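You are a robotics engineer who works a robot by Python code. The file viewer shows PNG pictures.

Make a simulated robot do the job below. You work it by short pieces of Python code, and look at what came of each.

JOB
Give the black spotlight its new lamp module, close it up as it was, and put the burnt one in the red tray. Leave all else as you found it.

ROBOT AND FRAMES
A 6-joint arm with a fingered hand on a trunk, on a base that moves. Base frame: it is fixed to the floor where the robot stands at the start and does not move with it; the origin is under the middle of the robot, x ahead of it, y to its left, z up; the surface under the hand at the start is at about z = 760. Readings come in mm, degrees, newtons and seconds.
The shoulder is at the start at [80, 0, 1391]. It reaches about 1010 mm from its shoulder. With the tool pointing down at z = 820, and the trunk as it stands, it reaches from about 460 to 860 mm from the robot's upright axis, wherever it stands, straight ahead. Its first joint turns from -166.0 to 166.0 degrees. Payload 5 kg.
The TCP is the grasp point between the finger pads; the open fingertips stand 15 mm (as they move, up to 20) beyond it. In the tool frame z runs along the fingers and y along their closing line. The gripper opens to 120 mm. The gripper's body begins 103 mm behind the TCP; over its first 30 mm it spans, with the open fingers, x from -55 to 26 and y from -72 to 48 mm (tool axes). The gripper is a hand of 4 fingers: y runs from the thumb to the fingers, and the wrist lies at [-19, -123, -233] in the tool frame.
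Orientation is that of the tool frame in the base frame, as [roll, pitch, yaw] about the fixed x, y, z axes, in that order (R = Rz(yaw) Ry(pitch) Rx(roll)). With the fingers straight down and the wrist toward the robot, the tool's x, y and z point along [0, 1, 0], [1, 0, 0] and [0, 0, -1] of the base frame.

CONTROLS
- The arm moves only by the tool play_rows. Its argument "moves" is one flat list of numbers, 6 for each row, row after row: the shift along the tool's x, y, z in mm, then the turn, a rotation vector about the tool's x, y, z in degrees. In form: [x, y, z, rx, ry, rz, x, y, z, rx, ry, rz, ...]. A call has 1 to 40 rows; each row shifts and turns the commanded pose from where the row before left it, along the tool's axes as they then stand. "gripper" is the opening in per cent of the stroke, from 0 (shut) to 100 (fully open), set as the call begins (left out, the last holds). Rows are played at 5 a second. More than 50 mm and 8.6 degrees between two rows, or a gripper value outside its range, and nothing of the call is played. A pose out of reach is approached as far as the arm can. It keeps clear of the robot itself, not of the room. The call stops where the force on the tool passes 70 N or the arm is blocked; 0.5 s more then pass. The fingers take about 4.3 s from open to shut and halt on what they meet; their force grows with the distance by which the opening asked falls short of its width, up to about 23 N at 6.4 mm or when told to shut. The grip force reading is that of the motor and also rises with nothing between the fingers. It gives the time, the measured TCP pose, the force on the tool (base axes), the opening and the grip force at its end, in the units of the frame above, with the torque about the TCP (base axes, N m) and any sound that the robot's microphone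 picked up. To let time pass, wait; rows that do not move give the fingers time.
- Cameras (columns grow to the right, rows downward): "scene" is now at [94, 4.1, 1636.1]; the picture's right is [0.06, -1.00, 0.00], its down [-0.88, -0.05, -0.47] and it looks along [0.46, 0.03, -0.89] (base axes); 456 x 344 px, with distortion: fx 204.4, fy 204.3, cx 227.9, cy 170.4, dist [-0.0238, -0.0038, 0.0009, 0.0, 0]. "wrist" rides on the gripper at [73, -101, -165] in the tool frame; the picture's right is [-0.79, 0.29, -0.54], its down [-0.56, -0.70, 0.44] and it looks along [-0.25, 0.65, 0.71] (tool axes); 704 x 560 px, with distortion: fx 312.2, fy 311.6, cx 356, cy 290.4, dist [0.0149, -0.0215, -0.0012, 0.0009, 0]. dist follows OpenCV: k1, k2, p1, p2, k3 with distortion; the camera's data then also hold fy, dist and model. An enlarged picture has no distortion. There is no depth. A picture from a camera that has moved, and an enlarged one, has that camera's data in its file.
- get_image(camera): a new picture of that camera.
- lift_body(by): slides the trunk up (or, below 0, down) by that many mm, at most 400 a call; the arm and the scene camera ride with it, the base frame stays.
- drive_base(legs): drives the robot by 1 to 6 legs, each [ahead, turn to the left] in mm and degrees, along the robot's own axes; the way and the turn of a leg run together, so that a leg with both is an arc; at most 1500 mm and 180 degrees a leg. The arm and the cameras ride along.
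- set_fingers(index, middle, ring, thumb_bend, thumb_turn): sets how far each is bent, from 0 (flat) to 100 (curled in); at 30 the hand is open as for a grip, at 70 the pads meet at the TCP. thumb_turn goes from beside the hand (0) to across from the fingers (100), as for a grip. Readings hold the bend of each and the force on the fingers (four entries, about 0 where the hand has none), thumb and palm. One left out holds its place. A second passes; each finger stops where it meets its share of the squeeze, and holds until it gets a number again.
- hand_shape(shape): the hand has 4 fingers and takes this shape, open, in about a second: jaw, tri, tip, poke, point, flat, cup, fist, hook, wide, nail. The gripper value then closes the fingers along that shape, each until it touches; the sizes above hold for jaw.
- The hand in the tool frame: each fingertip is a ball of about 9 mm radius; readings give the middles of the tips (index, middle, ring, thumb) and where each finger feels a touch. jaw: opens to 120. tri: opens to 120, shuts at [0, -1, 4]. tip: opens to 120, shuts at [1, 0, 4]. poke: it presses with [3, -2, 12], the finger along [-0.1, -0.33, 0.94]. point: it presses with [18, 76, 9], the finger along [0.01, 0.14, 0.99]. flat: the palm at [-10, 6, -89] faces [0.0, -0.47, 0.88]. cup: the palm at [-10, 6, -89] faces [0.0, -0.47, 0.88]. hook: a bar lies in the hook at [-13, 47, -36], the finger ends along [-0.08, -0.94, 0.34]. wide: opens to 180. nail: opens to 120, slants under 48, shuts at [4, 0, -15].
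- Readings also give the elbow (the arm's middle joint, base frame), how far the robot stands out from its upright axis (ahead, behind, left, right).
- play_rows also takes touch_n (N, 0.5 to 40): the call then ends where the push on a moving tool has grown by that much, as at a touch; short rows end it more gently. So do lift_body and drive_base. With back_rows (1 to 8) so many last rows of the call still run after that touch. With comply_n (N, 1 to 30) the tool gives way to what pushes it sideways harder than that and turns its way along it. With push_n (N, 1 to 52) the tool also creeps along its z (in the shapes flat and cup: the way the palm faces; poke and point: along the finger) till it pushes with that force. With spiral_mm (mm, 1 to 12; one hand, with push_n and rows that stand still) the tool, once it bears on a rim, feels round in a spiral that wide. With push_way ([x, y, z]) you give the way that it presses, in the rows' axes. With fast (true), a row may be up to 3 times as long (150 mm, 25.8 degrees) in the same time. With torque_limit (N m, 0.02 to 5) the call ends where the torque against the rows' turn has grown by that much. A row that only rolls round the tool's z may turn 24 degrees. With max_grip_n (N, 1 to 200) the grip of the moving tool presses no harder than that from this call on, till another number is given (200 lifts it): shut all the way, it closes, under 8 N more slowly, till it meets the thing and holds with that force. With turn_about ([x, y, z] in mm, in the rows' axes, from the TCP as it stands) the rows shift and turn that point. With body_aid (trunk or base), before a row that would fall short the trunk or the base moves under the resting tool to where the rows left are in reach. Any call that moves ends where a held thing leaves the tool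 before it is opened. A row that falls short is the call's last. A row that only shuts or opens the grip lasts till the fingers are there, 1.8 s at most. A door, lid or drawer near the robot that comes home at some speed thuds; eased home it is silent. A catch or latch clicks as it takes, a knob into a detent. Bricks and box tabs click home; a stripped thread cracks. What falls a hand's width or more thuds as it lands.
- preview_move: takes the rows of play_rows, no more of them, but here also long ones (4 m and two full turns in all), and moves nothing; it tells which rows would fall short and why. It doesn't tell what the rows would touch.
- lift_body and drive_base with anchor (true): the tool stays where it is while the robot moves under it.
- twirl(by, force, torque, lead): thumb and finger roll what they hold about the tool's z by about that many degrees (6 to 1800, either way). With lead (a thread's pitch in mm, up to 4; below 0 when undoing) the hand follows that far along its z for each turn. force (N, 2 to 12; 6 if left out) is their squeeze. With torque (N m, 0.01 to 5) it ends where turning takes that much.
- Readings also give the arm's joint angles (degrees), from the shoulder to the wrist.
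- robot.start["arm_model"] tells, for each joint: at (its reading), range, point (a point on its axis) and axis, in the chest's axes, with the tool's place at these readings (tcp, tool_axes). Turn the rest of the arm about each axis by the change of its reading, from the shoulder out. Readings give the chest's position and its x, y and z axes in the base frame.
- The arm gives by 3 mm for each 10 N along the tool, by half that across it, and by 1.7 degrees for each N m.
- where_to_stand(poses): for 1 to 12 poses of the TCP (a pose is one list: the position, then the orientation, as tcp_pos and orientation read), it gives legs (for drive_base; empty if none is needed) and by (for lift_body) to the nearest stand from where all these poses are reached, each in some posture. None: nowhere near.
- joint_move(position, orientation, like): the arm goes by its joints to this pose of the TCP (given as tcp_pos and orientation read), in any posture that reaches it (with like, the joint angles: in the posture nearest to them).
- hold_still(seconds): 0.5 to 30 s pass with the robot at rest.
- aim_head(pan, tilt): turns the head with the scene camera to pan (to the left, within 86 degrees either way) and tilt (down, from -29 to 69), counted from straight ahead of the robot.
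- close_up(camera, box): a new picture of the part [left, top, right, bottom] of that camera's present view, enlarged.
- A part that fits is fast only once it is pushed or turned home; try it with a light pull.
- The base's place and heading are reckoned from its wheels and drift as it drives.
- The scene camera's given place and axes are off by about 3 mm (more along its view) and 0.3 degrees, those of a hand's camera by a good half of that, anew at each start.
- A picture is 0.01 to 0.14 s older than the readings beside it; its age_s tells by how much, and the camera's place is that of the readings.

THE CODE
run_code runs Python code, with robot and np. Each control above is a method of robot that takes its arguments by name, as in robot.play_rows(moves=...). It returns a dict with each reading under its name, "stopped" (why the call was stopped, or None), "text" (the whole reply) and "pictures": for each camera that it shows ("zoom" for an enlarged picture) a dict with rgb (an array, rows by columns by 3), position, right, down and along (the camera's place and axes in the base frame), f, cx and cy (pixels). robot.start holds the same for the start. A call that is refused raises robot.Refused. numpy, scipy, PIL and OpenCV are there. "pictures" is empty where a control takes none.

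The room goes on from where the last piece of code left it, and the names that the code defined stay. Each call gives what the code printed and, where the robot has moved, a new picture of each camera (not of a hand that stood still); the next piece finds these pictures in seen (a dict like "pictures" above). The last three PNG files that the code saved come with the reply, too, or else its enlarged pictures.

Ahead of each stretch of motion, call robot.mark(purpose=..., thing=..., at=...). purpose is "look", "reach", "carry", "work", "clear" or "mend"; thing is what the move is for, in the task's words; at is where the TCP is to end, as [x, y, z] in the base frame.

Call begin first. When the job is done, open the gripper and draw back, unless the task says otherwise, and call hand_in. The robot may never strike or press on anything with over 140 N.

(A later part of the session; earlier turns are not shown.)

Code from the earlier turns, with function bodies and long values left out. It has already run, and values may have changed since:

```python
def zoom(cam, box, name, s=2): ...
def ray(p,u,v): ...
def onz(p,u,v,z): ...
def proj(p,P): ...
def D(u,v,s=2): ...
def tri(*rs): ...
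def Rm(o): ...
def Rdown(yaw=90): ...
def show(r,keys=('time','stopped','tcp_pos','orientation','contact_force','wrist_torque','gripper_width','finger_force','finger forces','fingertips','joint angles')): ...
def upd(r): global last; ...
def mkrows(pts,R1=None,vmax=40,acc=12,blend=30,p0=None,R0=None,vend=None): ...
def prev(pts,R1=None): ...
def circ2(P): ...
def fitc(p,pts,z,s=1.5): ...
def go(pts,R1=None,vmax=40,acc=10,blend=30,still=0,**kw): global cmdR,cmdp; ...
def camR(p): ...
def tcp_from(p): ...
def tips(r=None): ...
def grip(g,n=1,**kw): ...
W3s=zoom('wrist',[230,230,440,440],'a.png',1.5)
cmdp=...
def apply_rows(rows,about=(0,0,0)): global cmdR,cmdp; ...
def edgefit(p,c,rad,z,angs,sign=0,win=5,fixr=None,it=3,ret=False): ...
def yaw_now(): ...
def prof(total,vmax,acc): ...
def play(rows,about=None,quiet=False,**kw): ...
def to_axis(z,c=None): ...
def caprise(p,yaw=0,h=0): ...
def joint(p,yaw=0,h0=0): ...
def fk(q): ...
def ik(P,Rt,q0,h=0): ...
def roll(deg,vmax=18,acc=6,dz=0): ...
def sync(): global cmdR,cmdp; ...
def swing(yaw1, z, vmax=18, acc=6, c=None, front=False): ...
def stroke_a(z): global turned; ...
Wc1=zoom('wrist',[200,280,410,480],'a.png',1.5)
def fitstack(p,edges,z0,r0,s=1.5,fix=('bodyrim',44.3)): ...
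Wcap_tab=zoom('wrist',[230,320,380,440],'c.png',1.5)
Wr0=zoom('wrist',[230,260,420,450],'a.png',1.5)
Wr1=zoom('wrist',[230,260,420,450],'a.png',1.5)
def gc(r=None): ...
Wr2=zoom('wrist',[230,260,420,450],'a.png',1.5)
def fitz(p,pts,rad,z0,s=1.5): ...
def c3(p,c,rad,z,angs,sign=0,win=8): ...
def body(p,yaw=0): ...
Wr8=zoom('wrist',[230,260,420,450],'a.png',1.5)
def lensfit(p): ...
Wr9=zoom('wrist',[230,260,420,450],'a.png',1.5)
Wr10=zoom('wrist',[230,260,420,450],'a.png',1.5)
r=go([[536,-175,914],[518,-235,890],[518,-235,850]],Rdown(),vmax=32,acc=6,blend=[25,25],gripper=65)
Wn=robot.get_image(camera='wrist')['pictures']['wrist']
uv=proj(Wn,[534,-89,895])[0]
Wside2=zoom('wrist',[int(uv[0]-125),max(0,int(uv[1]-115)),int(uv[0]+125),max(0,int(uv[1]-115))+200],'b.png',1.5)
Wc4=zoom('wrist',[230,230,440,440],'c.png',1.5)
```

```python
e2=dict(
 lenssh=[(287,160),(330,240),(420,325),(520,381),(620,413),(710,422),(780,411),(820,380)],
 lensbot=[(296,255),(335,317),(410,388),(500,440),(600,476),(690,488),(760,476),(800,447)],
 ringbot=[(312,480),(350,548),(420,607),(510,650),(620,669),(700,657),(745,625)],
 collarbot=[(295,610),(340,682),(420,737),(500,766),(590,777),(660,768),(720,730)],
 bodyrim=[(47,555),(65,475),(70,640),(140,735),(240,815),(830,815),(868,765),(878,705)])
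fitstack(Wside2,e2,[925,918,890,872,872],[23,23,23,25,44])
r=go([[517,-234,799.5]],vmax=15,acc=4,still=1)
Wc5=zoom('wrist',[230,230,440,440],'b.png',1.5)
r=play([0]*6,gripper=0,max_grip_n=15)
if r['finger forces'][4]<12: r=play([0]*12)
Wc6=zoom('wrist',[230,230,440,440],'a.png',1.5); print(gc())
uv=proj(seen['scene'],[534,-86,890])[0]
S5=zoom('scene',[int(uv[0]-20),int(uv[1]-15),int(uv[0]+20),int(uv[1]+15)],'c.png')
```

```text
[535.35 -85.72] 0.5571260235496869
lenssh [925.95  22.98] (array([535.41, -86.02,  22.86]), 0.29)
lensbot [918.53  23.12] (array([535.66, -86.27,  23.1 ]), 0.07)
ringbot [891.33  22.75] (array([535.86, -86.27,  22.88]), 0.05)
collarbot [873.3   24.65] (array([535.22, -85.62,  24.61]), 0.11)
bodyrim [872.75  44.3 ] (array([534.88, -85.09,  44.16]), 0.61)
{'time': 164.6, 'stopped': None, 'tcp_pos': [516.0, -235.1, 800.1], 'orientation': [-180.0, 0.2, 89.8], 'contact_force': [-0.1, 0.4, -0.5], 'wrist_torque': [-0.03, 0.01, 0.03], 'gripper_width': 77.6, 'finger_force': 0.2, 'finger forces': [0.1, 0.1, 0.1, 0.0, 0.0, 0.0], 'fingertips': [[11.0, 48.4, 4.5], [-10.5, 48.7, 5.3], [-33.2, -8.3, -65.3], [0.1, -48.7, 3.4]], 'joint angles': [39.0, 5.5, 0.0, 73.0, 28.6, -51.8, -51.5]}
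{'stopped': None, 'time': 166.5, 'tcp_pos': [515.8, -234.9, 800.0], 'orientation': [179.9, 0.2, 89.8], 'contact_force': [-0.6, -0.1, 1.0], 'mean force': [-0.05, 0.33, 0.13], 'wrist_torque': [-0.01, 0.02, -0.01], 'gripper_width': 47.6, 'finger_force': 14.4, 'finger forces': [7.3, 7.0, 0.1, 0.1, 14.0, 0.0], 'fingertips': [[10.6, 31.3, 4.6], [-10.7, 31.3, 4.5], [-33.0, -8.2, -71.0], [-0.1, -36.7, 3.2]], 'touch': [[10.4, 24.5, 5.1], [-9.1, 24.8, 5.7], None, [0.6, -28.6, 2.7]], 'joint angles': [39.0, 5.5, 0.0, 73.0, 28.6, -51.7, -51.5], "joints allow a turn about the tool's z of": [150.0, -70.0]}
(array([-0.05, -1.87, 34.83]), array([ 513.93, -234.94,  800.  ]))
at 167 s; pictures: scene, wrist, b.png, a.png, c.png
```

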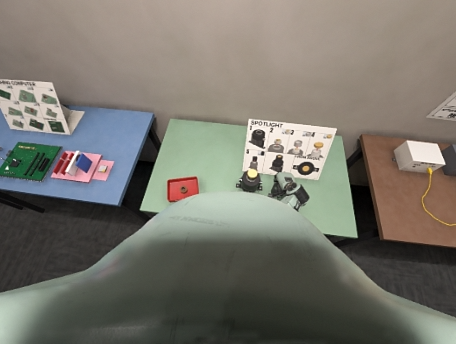

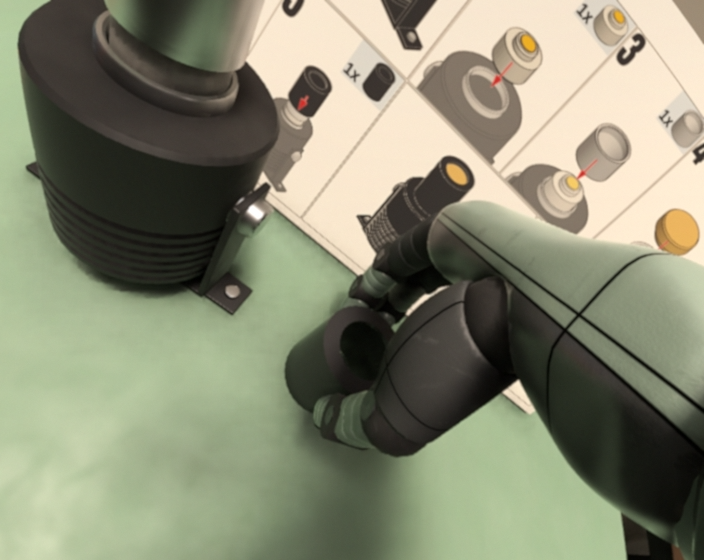

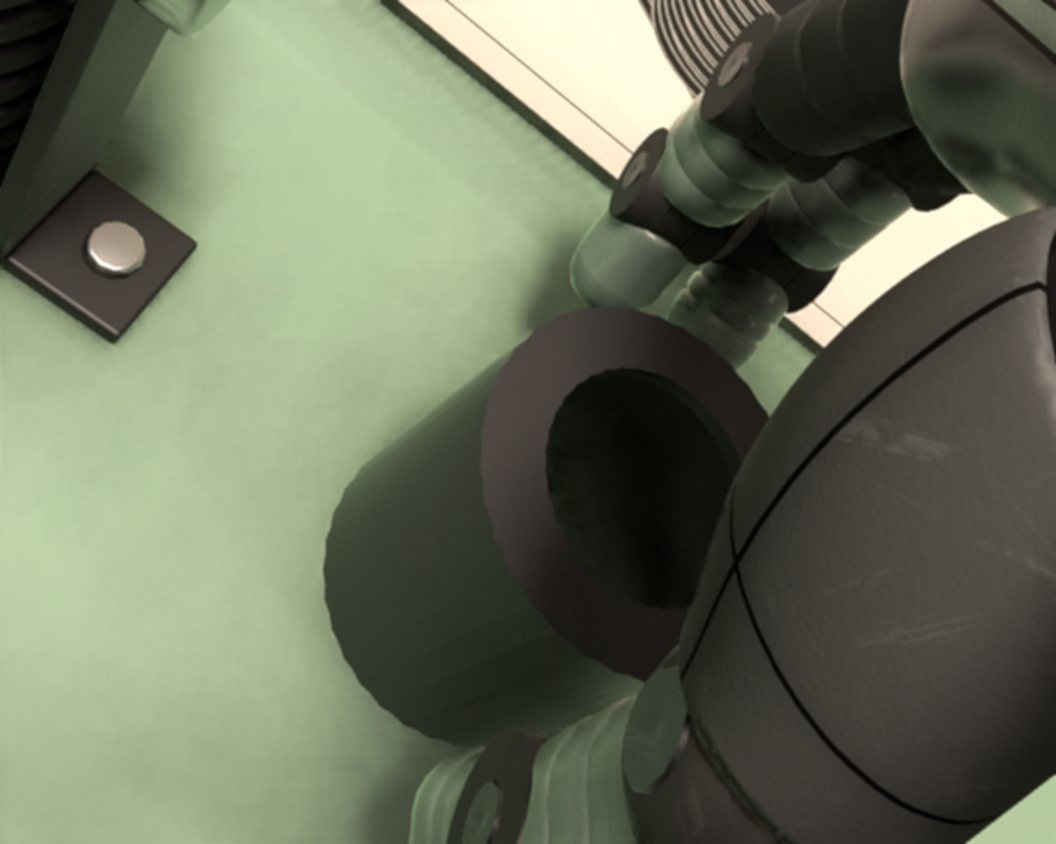

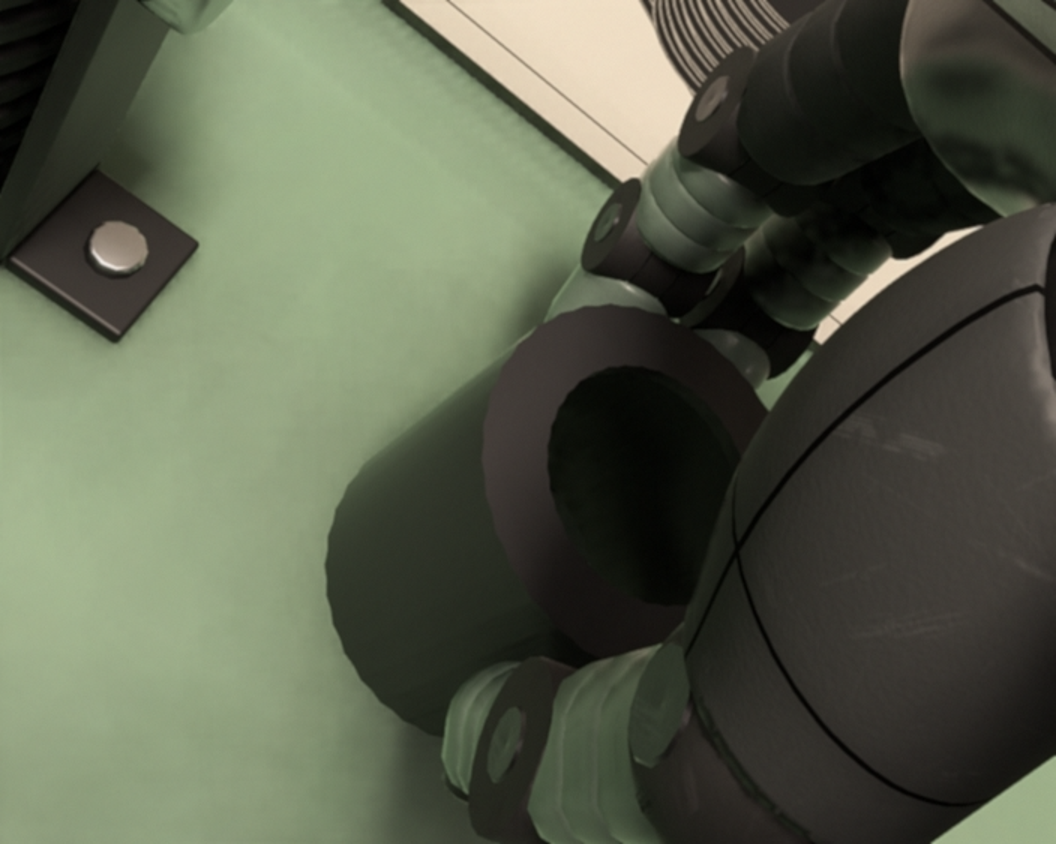

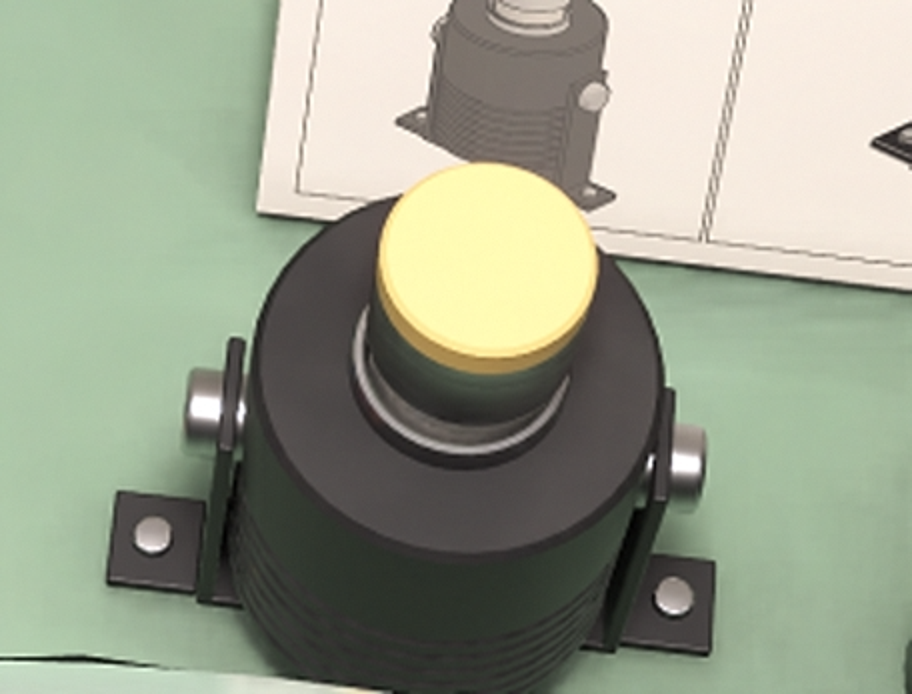

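```python
robot.mark(purpose='carry',thing='black sleeve of the spotlight',at=[535.6,-89,919])
r=go([[517,-234,1000],[535.6,-89.3,1000],[535.6,-89.3,978]],Rdown(),vmax=40,acc=6,blend=[65,18],still=1)
Wc7=zoom('wrist',[230,230,440,440],'a.png',1.5)
Wc7b=zoom('wrist',[190,290,400,490],'b.png',1.5)
def capfit(p):
    t=tcp_from(p)[0]
    f,sd=edgefit(p,t[:2]+[-2.5,0],28.7,t[2]+18.5,np.r_[-35:-22:3,20:200:2],win=9,fixr=28.7,it=4)
    g,sd2=edgefit(p,t[:2]+[-2.5,0],28.7,t[2]-40.5,np.r_[70:180:2],win=7,fixr=28.7,it=4)
    return f[:2]-t[:2],sd,g[:2]-t[:2],sd2
print('ref',body(W3s)[1:],capfit(W3s)); print('table',capfit(Wc6)); print('now',body(Wc7b)[1:],capfit(Wc7)); print('out',body(Wc1)[1:],capfit(Wc1))
```

```text
{'time': 169.9, 'stopped': None, 'tcp_pos': [535.7, -88.9, 980.6], 'orientation': [-180.0, 0.2, 89.8], 'contact_force': [1.5, 0.3, 0.2], 'wrist_torque': [-0.02, 0.02, 0.0], 'gripper_width': 46.8, 'finger_force': 15.3, 'finger forces': [7.3, 7.0, 0.1, 0.0, 14.0, 0.0], 'fingertips': [[10.6, 31.3, 4.6], [-10.7, 31.3, 4.5], [-33.2, -4.7, -78.5], [0.0, -36.9, 3.9]], 'joint angles': [17.9, -3.0, 0.0, 113.2, 10.9, -74.8, -17.4]}
touch [[10.4, 24.7, 4.4], [-9.0, 23.8, 5.1], None, [1.0, -30.2, 4.4]]
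ref (array([ -2.86,   0.26, -39.97]), 0.17) (array([-3.41,  0.74]), 0.34, array([-2.77,  0.41]), 0.15)
table (array([-2.75,  0.77]), 0.3, array([-1.74,  0.31]), 0.11)
now (array([  -2.07,   -0.05, -105.79]), 0.05) (array([-3.04,  1.03]), 0.32, array([-1.92,  0.24]), 0.22)
out (array([  -5.47,    0.13, -114.47]), 0.05) (array([-2.  ,  0.79]), 0.77, array([-5.51, -0.14]), 0.29)
at 170 s; pictures: scene, wrist, a.png, b.png
```

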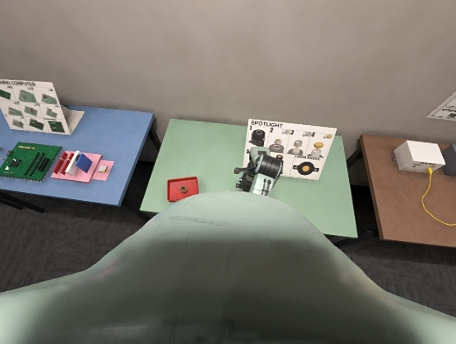

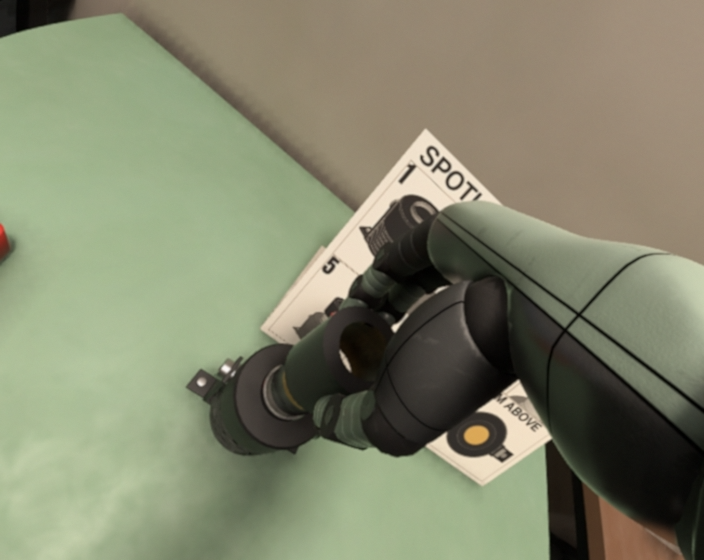

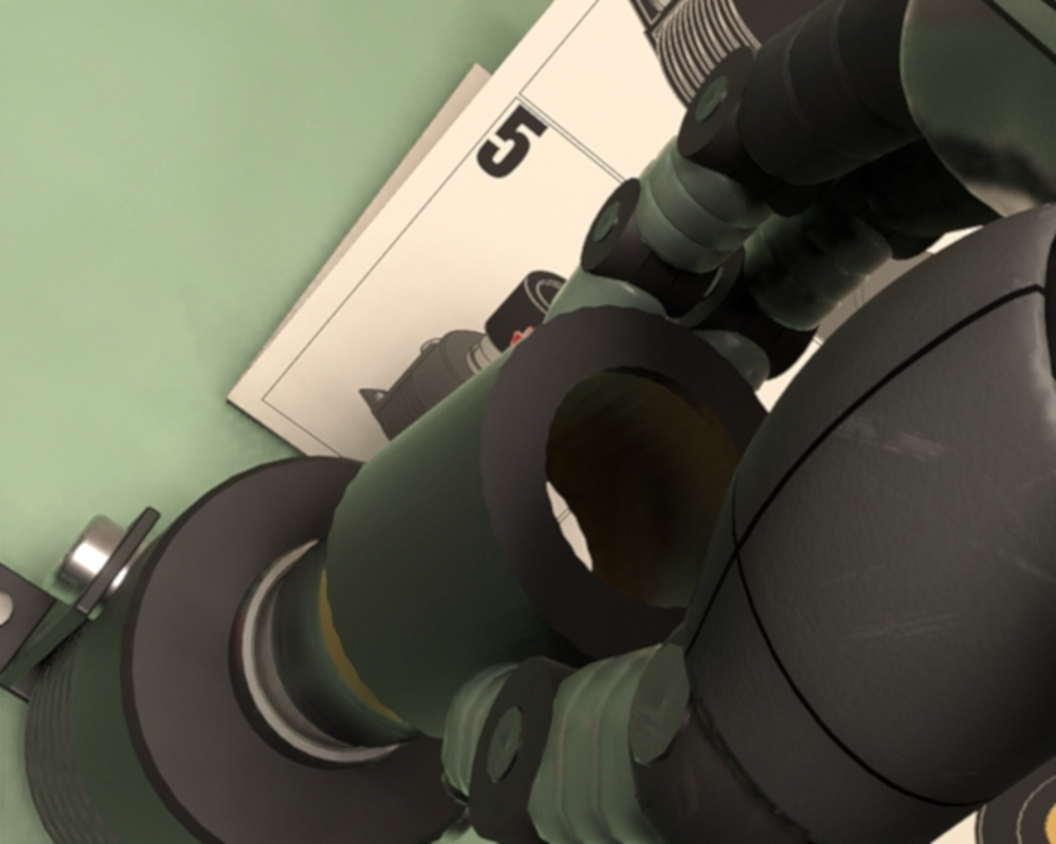

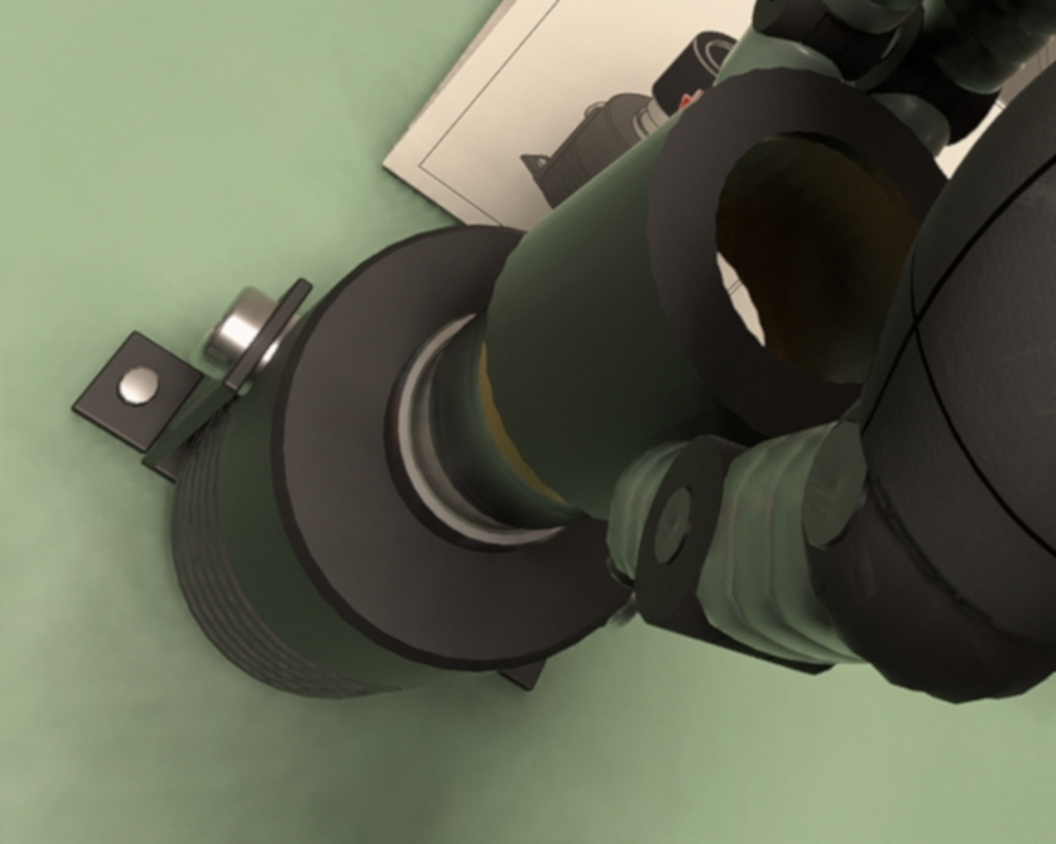

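```python
r=go([[535.6,-89.8,972],[535.6,-89.5,930],[535.6,-89.3,914]],vmax=3.5,acc=2,blend=2,touch_n=3.5)
if r['stopped']: sync()
Wc8=zoom('wrist',[230,230,440,440],'a.png',1.5)
print('now',body(Wc8)[1:],capfit(Wc8),joint(Wc8,0,3)[0])
```

```text
{'time': 174.5, 'stopped': "stopped in row 20: the force on the tool changed by as much as was asked; the commanded pose now lies on the row's line, as far along as the tool got", 'tcp_pos': [535.3, -88.7, 919.8], 'orientation': [179.9, 0.2, 89.8], 'contact_force': [0.1, 0.0, 1.1], 'wrist_torque': [0.03, -0.01, 0.05], 'gripper_width': 47.3, 'finger_force': 15.0, 'finger forces': [7.9, 7.4, 0.0, 0.1, 14.5, 0.1], 'fingertips': [[12.1, 31.5, 4.3], [-10.7, 30.3, 4.4], [-33.2, -4.7, -78.5], [0.0, -36.9, 3.9]], 'joint angles': [18.0, -4.3, 0.0, 104.3, 11.7, -64.9, -19.7]}
STOPPED - resync cmd
touch [[10.1, 25.1, 5.0], [-8.8, 23.6, 4.1], None, [0.8, -29.8, 4.0]]
cmd [535.08 -90.01 919.74] [-179.99    0.     90.  ]
now (array([ -1.94,   0.23, -45.75]), 0.08) (array([-3.36,  1.05]), 0.24, array([-3.26,  1.17]), 0.27) [535.42 -90.6   -0.63   1.29   3.08]
at 174 s; pictures: scene, wrist, a.png
```

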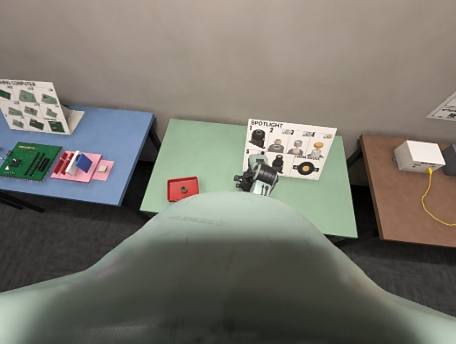

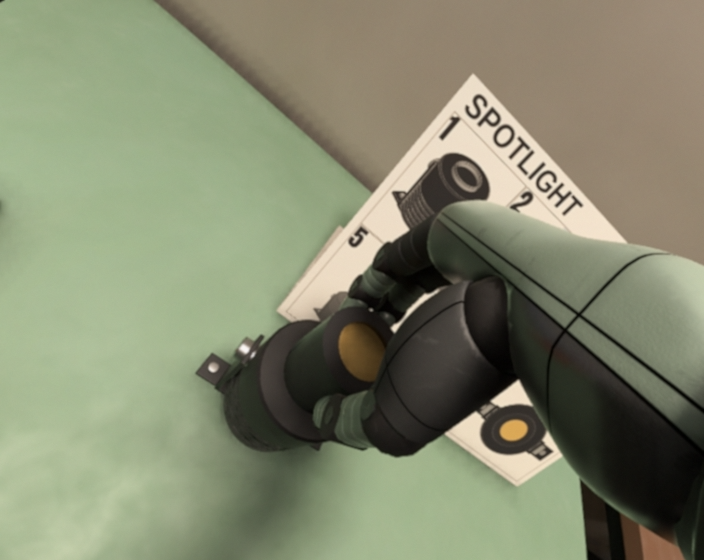

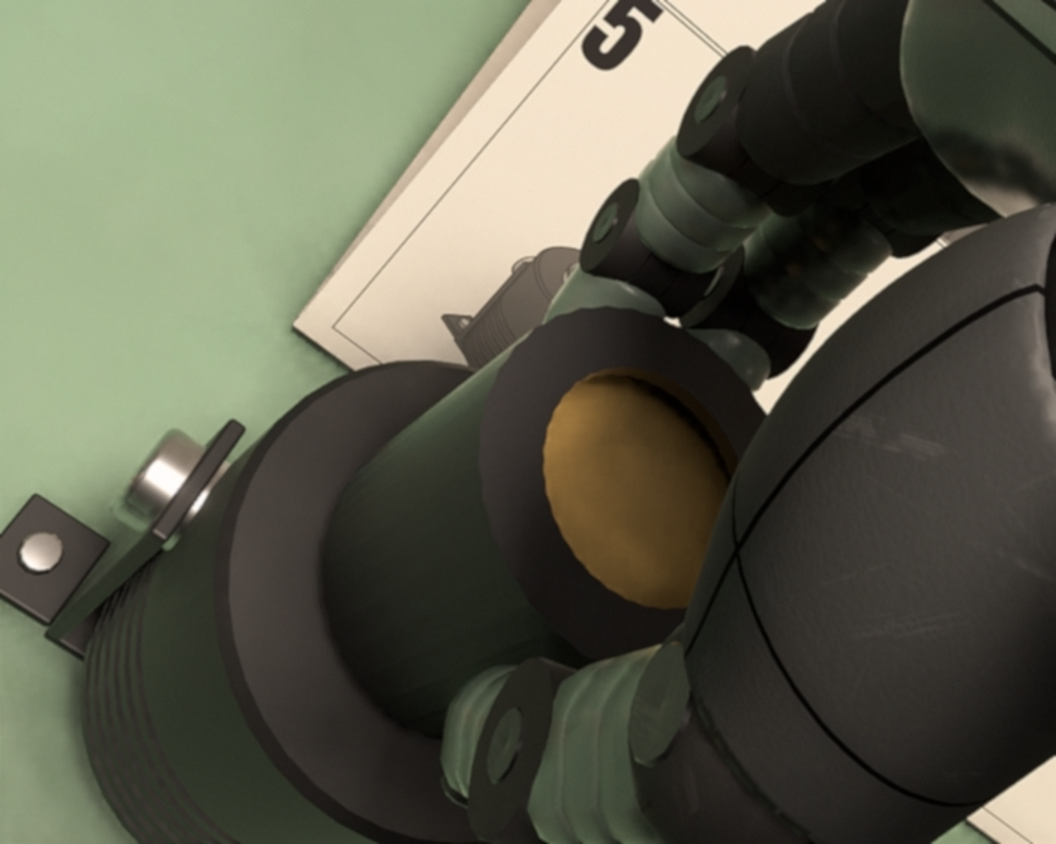

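```python
robot.mark(purpose='work',thing='black sleeve of the spotlight',at=[533,-91,917.5])
ab=np.array([0.5,-2,0]); back=0
rows=swing(-25,919.2,14,4); rows[2]+=1.5
r=play(rows,about=ab,torque_limit=0.25)
if r['stopped']: sync()
else: back+=115
p=zoom('wrist',[230,230,440,440],'a.png',1.5); print(cmdp,joint(p,-115,2.5)[0])
```

```text
{'stopped': None, 'time': 177.0, 'tcp_pos': [531.6, -89.6, 919.2], 'orientation': [179.7, -0.1, -24.9], 'contact_force': [-3.6, 1.6, 3.7], 'wrist_torque': [-0.09, 0.05, 0.04], 'gripper_width': 46.3, 'finger_force': 14.8, 'finger forces': [7.4, 8.4, 0.0, 0.0, 15.2, 0.1], 'fingertips': [[11.1, 31.6, 5.0], [-11.8, 30.6, 5.2], [-33.2, -4.7, -78.5], [0.1, -36.8, 2.9]], 'touch': [[10.3, 24.6, 5.2], [-8.8, 24.0, 4.9], None, [0.9, -29.9, 3.2]], 'joint angles': [-3.7, 15.4, 0.0, 79.9, -34.9, -111.2, 110.4], "joints allow a turn about the tool's z of": [10.0, -230.0]}
[532.4 -90.5 917.7] [536.73 -87.36   4.47   2.13   5.32]
at 177 s; pictures: scene, wrist, a.png
```

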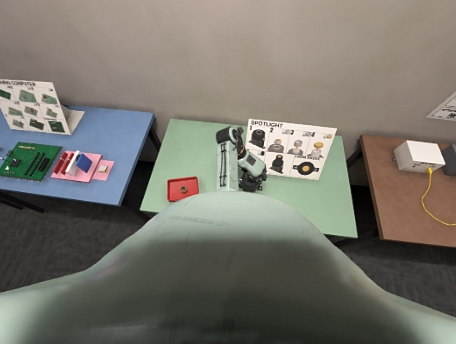

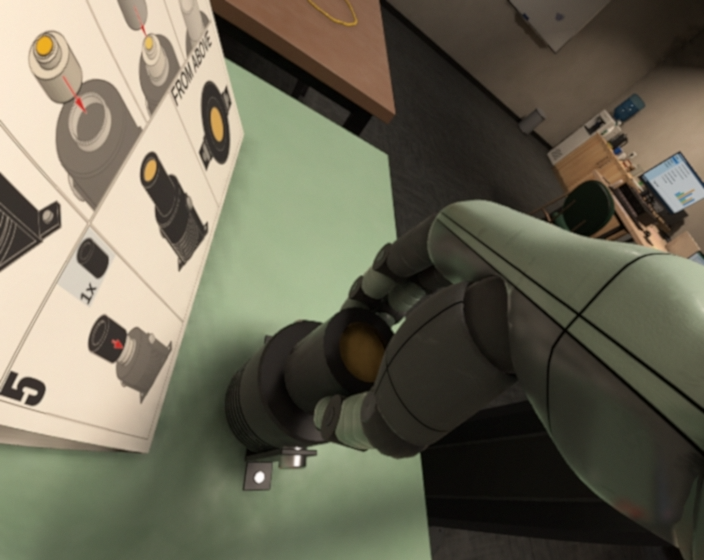

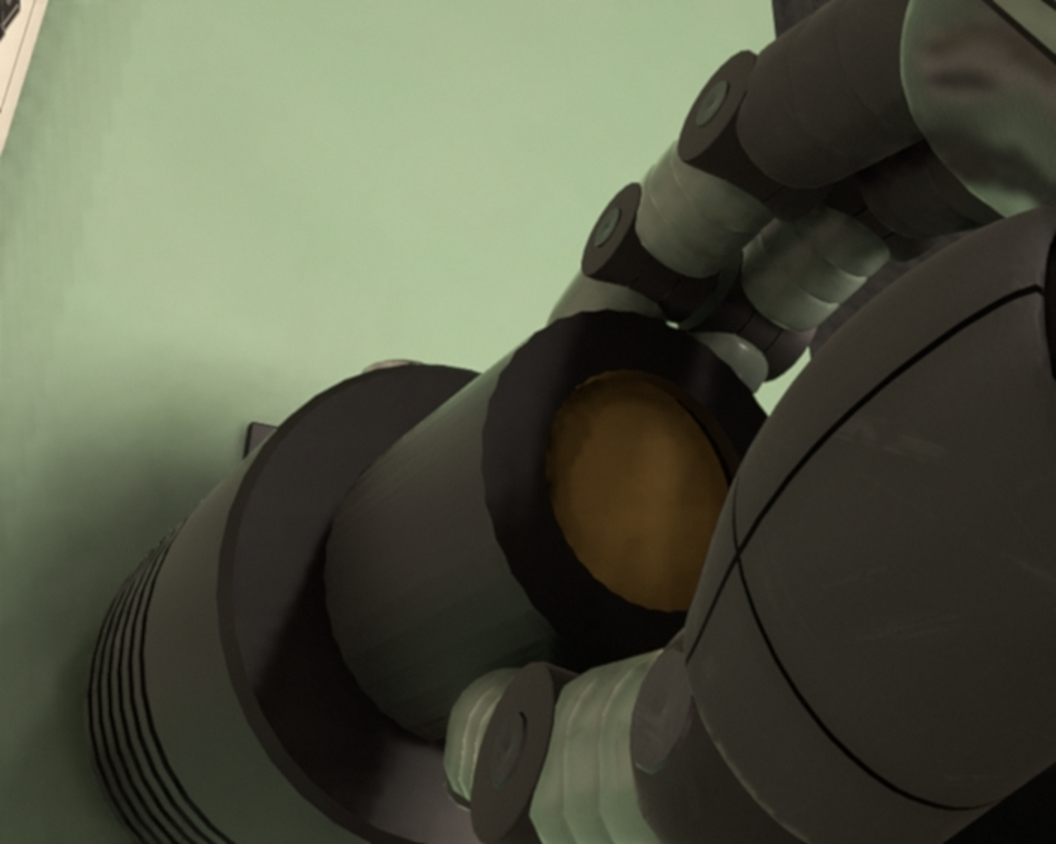

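```python
ab=np.array([0.5,-3.3,0])
def regrip(z,n=15):
    robot.mark(purpose='reach',thing='black sleeve of the spotlight',at=[533,-85.5,z])
    r=play([0]*6,gripper=61,quiet=True)
    r=play(swing(195,z,22,7),about=ab,quiet=True); assert not r['stopped'],r['stopped']
    p=zoom('wrist',[230,230,440,440],'b.png',1.5); print('back',back,'height',joint(p,105,max(-1,3-back/240))[0][4]+1.59)
    robot.mark(purpose='work',thing='black sleeve of the spotlight',at=[532,-92,z-2])
    r=play([0]*6,gripper=0,max_grip_n=n,quiet=True); print(r['finger forces'],r['contact_force'])
def turn_in(deg=220,lim=0.25,v=16):
    global back
    rows=roll(deg,v,5,dz=-deg/240); rows[2]+=1.0
    y0=yaw_now()
    r=play(rows,about=ab,torque_limit=lim)
    if r['stopped']: sync(); back+=(y0-yaw_now())%360
    else: back+=deg
    return r
regrip(918); r=turn_in()
p=zoom('wrist',[230,230,440,440],'a.png',1.5)
```

```text
back 115 height 3.9049042944240213
[7.5, 6.7, 0.0, 0.1, 13.7, 0.0] [-0.1, 0.1, 0.5]
{'stopped': None, 'time': 188.8, 'tcp_pos': [531.2, -91.3, 917.5], 'orientation': [-180.0, -0.4, -24.9], 'contact_force': [-3.2, 1.8, 3.5], 'wrist_torque': [0.03, 0.04, 0.04], 'gripper_width': 46.4, 'finger_force': 14.8, 'finger forces': [7.2, 8.1, 0.0, 0.0, 15.5, 0.0], 'fingertips': [[11.0, 29.4, 3.9], [-12.2, 28.3, 5.2], [-33.4, -4.2, -78.0], [-0.6, -37.7, 3.5]], 'touch': [[8.3, 24.6, 4.2], [-8.4, 23.1, 5.3], None, [0.3, -31.8, 3.3]], 'joint angles': [-3.5, 15.1, 0.0, 80.1, -34.7, -110.7, 110.4], "joints allow a turn about the tool's z of": [10.0, -230.0]}
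at 189 s; pictures: scene, wrist, b.png, a.png
```

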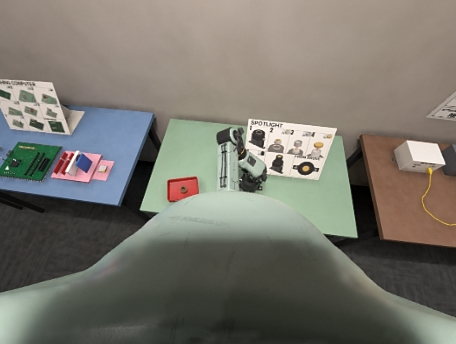

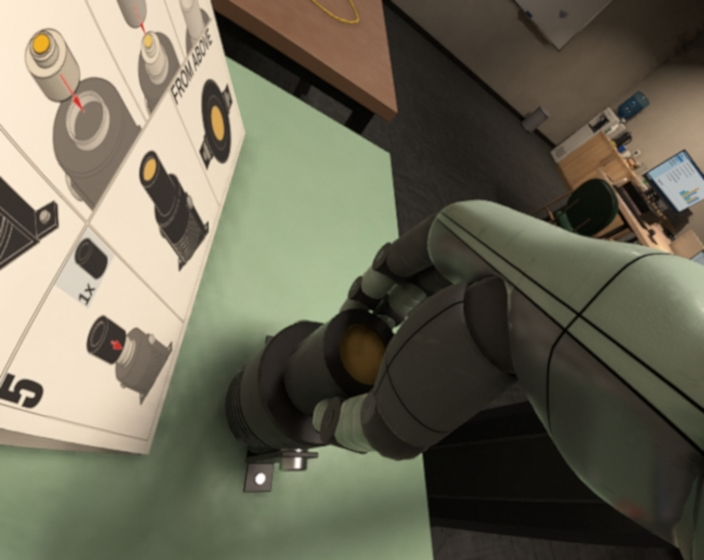

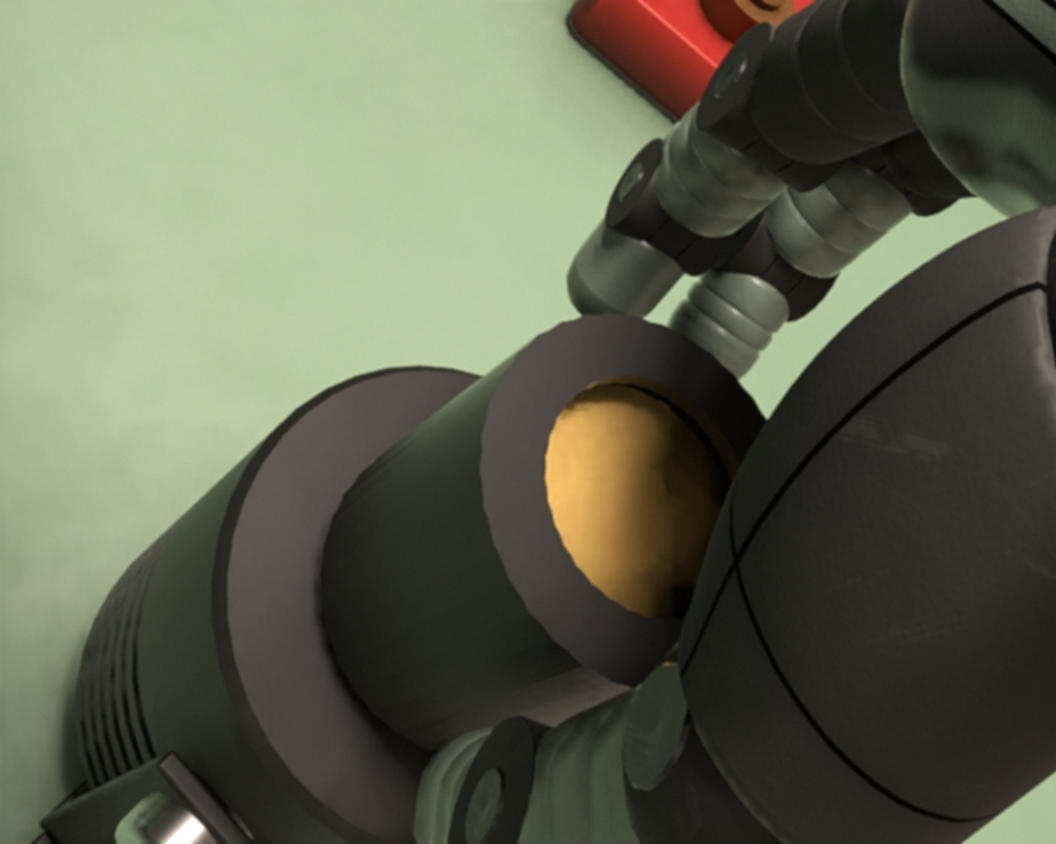

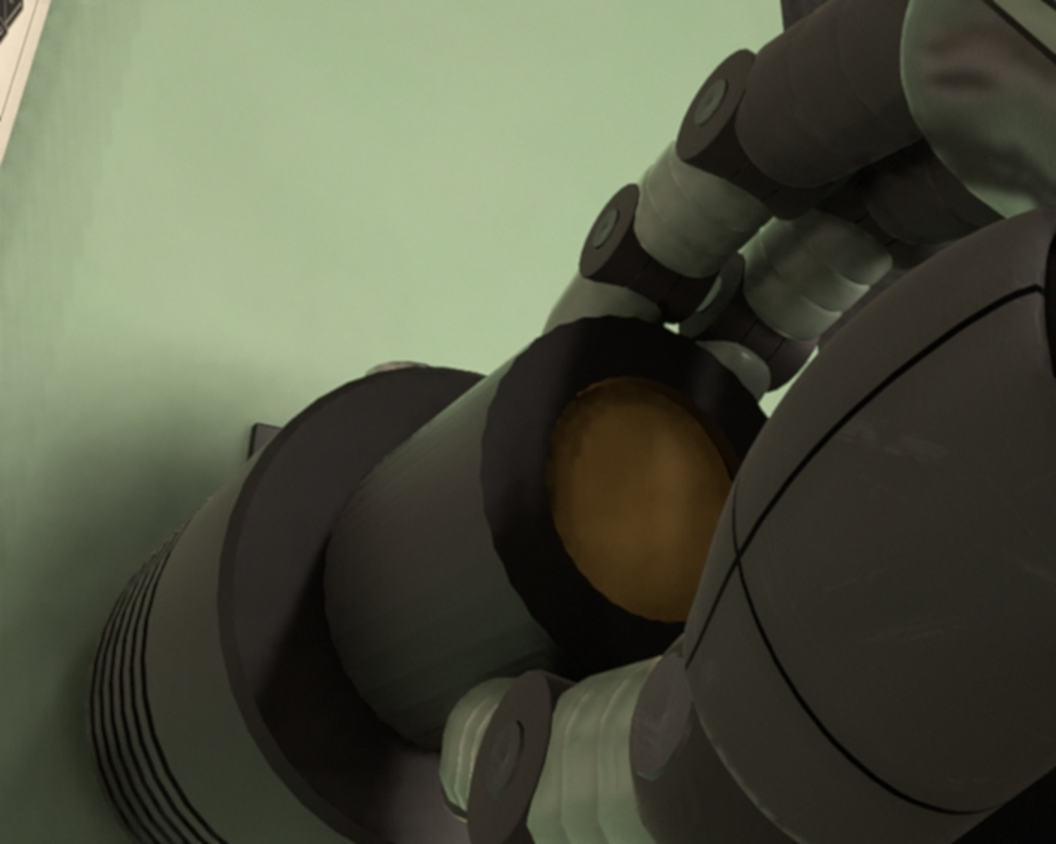

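```python
for z in (917,916):
    regrip(z); r=turn_in()
    if r['stopped']: break
```

```text
back 335 height 2.6236701365159143
[7.3, 7.9, 0.1, 0.0, 14.7, 0.0] [-0.3, 1.0, 0.1]
{'stopped': None, 'time': 200.6, 'tcp_pos': [531.5, -92.1, 915.1], 'orientation': [-179.8, -0.7, -24.8], 'contact_force': [-1.0, 1.9, 3.6], 'wrist_torque': [0.0, 0.05, 0.03], 'gripper_width': 45.2, 'finger_force': 14.9, 'finger forces': [6.8, 7.4, 0.0, 0.0, 15.8, 0.0], 'fingertips': [[11.9, 29.1, 4.7], [-11.7, 30.0, 5.0], [-33.4, -5.3, -77.1], [-2.0, -38.9, 5.0]], 'touch': [[8.4, 22.8, 5.3], [-10.0, 23.1, 4.9], None, [-2.8, -31.8, 3.9]], 'joint angles': [-3.4, 14.9, 0.0, 80.2, -34.6, -110.2, 110.6], "joints allow a turn about the tool's z of": [10.0, -230.0]}
back 555 height 1.5521912897082673
[7.8, 7.2, 0.0, 0.0, 14.2, 0.0] [-0.9, 0.6, -1.0]
{'stopped': None, 'time': 212.3, 'tcp_pos': [531.5, -90.4, 915.3], 'orientation': [179.9, -0.3, -24.9], 'contact_force': [0.1, 1.7, 2.1], 'wrist_torque': [0.02, 0.0, 0.02], 'gripper_width': 45.5, 'finger_force': 15.5, 'finger forces': [7.2, 6.8, 0.0, 0.0, 15.3, 0.0], 'fingertips': [[12.2, 29.3, 5.0], [-10.6, 29.2, 5.0], [-34.2, -4.9, -77.6], [-1.5, -38.7, 4.1]], 'touch': [[9.9, 23.4, 5.1], [-9.4, 22.5, 5.4], None, [1.0, -31.5, 4.6]], 'joint angles': [-3.5, 15.2, 0.0, 79.5, -34.6, -110.4, 110.7], "joints allow a turn about the tool's z of": [10.0, -230.0]}
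at 212 s; pictures: scene, wrist, b.png
```

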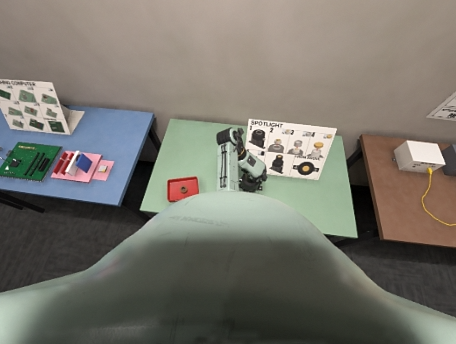

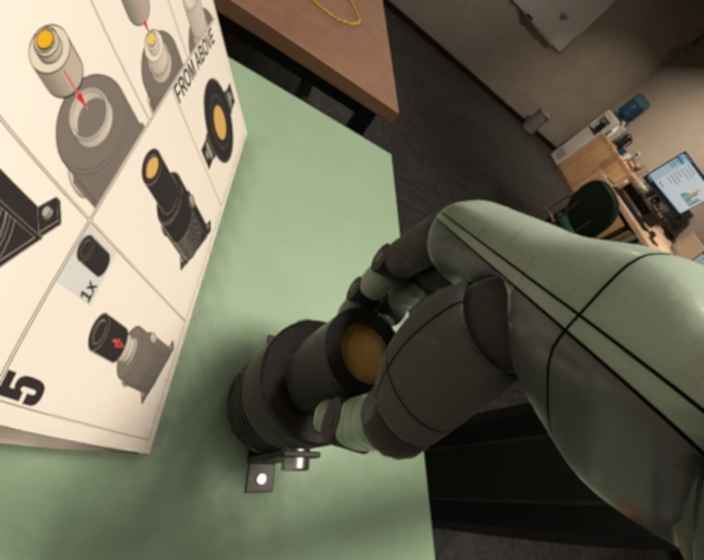

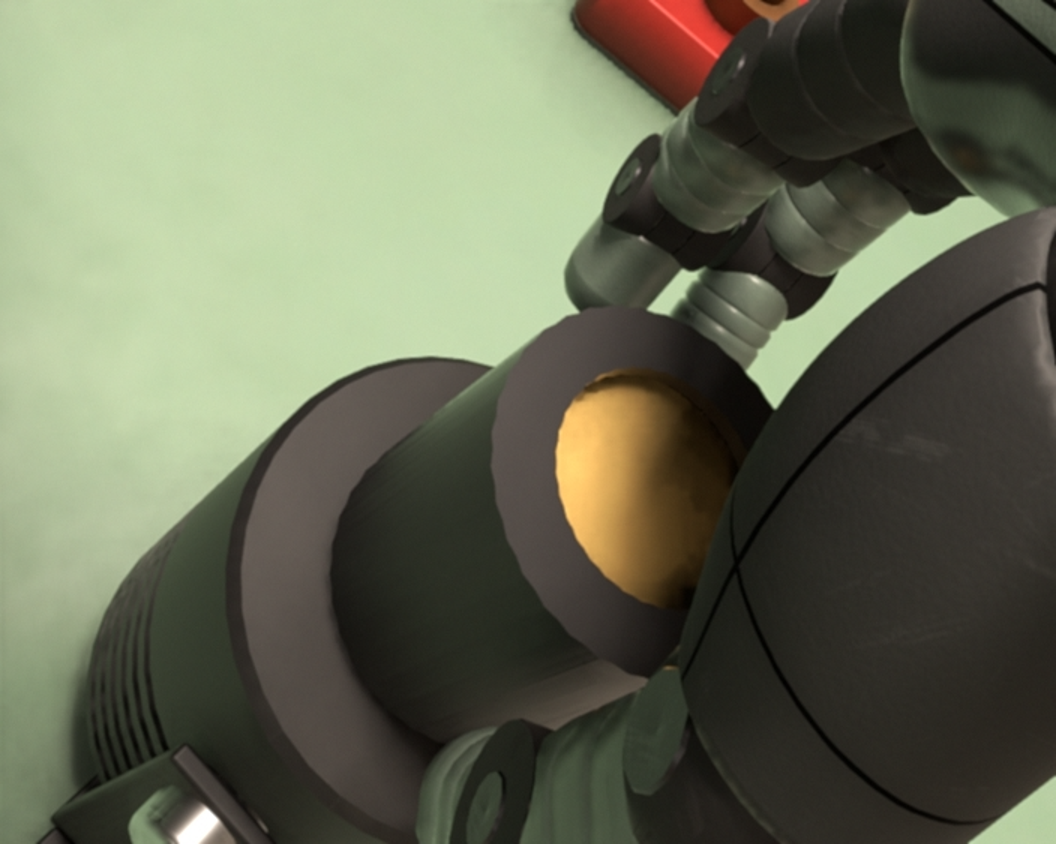

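```python
regrip(915.5); r=turn_in(220,0.2,12); print(back)
```

```text
back 775 height 1.4771059380331832
[7.3, 6.8, 0.1, 0.0, 14.4, 0.0] [-0.3, 0.0, 0.6]
{'stopped': None, 'time': 224.0, 'tcp_pos': [531.0, -91.1, 910.9], 'orientation': [180.0, -0.5, -25.0], 'contact_force': [-4.4, 0.4, 0.4], 'wrist_torque': [-0.03, 0.05, 0.05], 'gripper_width': 46.5, 'finger_force': 14.6, 'finger forces': [7.8, 7.8, 0.0, 0.1, 14.8, 0.0], 'fingertips': [[11.0, 30.2, 4.6], [-11.4, 29.0, 5.6], [-33.3, -4.8, -77.3], [-0.8, -38.7, 2.5]], 'touch': [[10.0, 24.1, 4.9], [-9.1, 23.0, 5.3], None, [-0.5, -31.7, 2.7]], 'joint angles': [-3.5, 15.2, 0.0, 79.1, -34.6, -110.0, 111.1], "joints allow a turn about the tool's z of": [10.0, -230.0]}
995
at 224 s; pictures: scene, wrist, b.png
```

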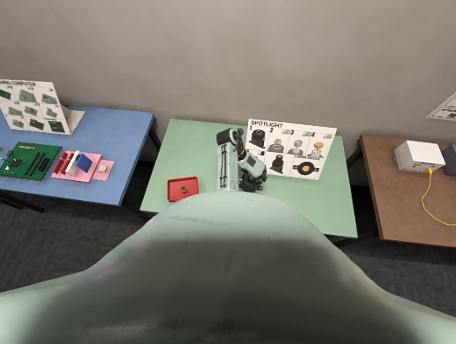

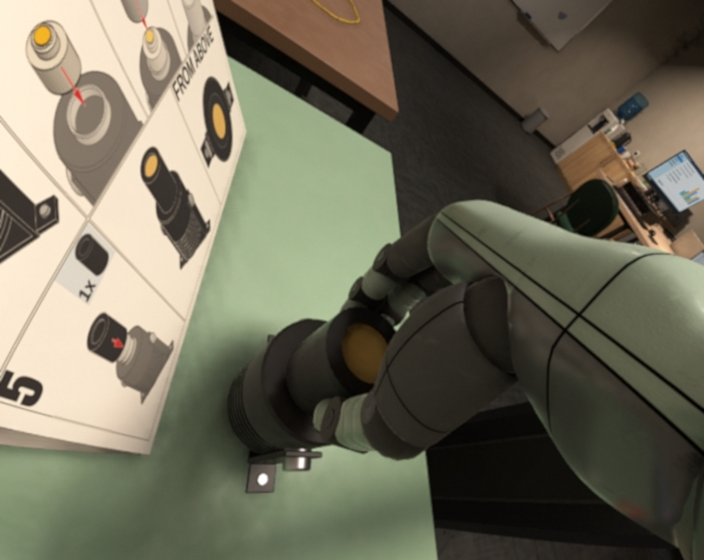

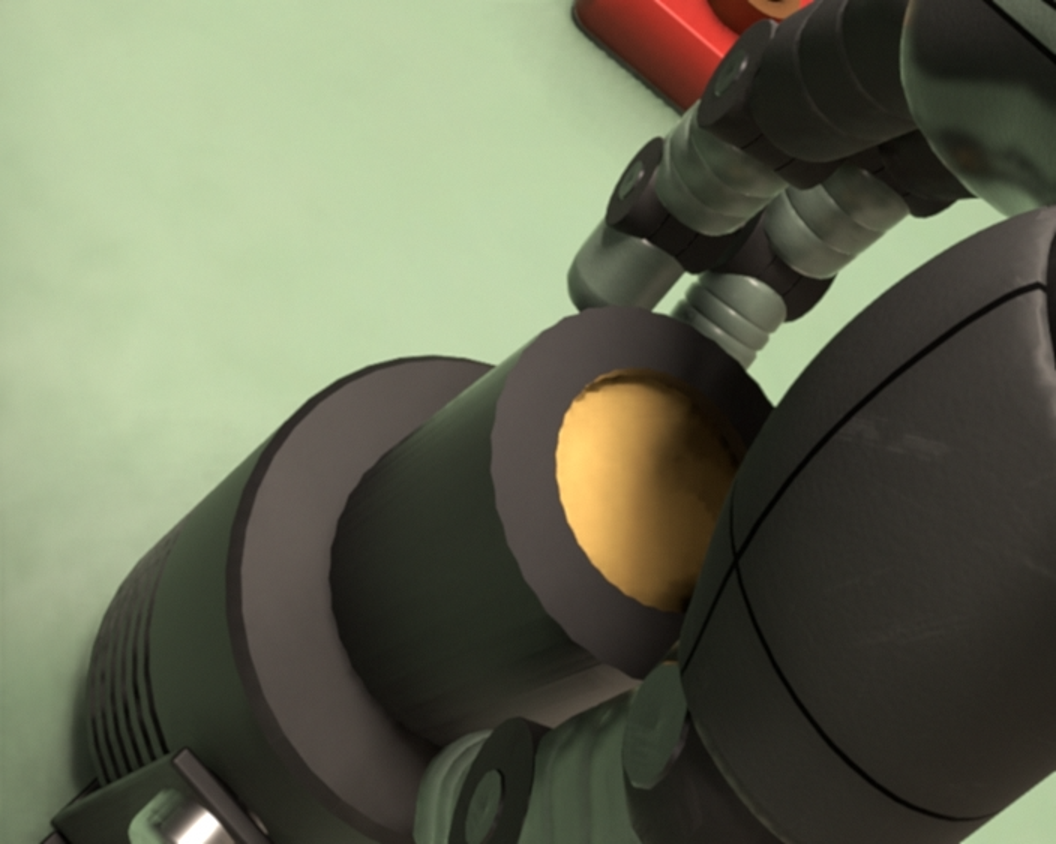

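```python
regrip(914.5,18); r=turn_in(190,0.16,5); print(back,yaw_now())
```

```text
back 995 height -0.005542462095282863
[8.6, 8.6, 0.0, 0.1, 17.1, 0.0] [-0.1, 1.6, -0.5]
{'stopped': 'stopped in row 17: the torque grew by the amount asked; the commanded pose is now the measured one', 'time': 235.0, 'tcp_pos': [536.8, -88.0, 910.7], 'orientation': [180.0, -0.3, 116.1], 'contact_force': [1.0, -1.0, -0.3], 'wrist_torque': [-0.05, 0.04, 0.11], 'gripper_width': 45.6, 'finger_force': 17.4, 'finger forces': [9.9, 8.0, 0.0, 0.0, 18.0, 0.0], 'fingertips': [[11.7, 29.1, 5.6], [-10.1, 29.2, 4.4], [-32.7, -4.9, -77.9], [-0.7, -37.8, 3.7]], 'touch': [[10.3, 24.3, 5.4], [-8.0, 24.0, 4.5], None, [-1.1, -30.6, 4.1]], 'joint angles': [24.2, 1.4, 0.0, 96.9, 28.7, -74.9, -52.0], "joints allow a turn about the tool's z of": [150.0, -100.0], 'stopped in row 17': 'the torque grew by the amount asked; the commanded pose is now the measured one'}
cmd [536.81 -87.51 911.77] [179.99  -0.19 115.79]
1074.2128828630116 115.78511717553116
at 235 s; pictures: scene, wrist, b.png
```

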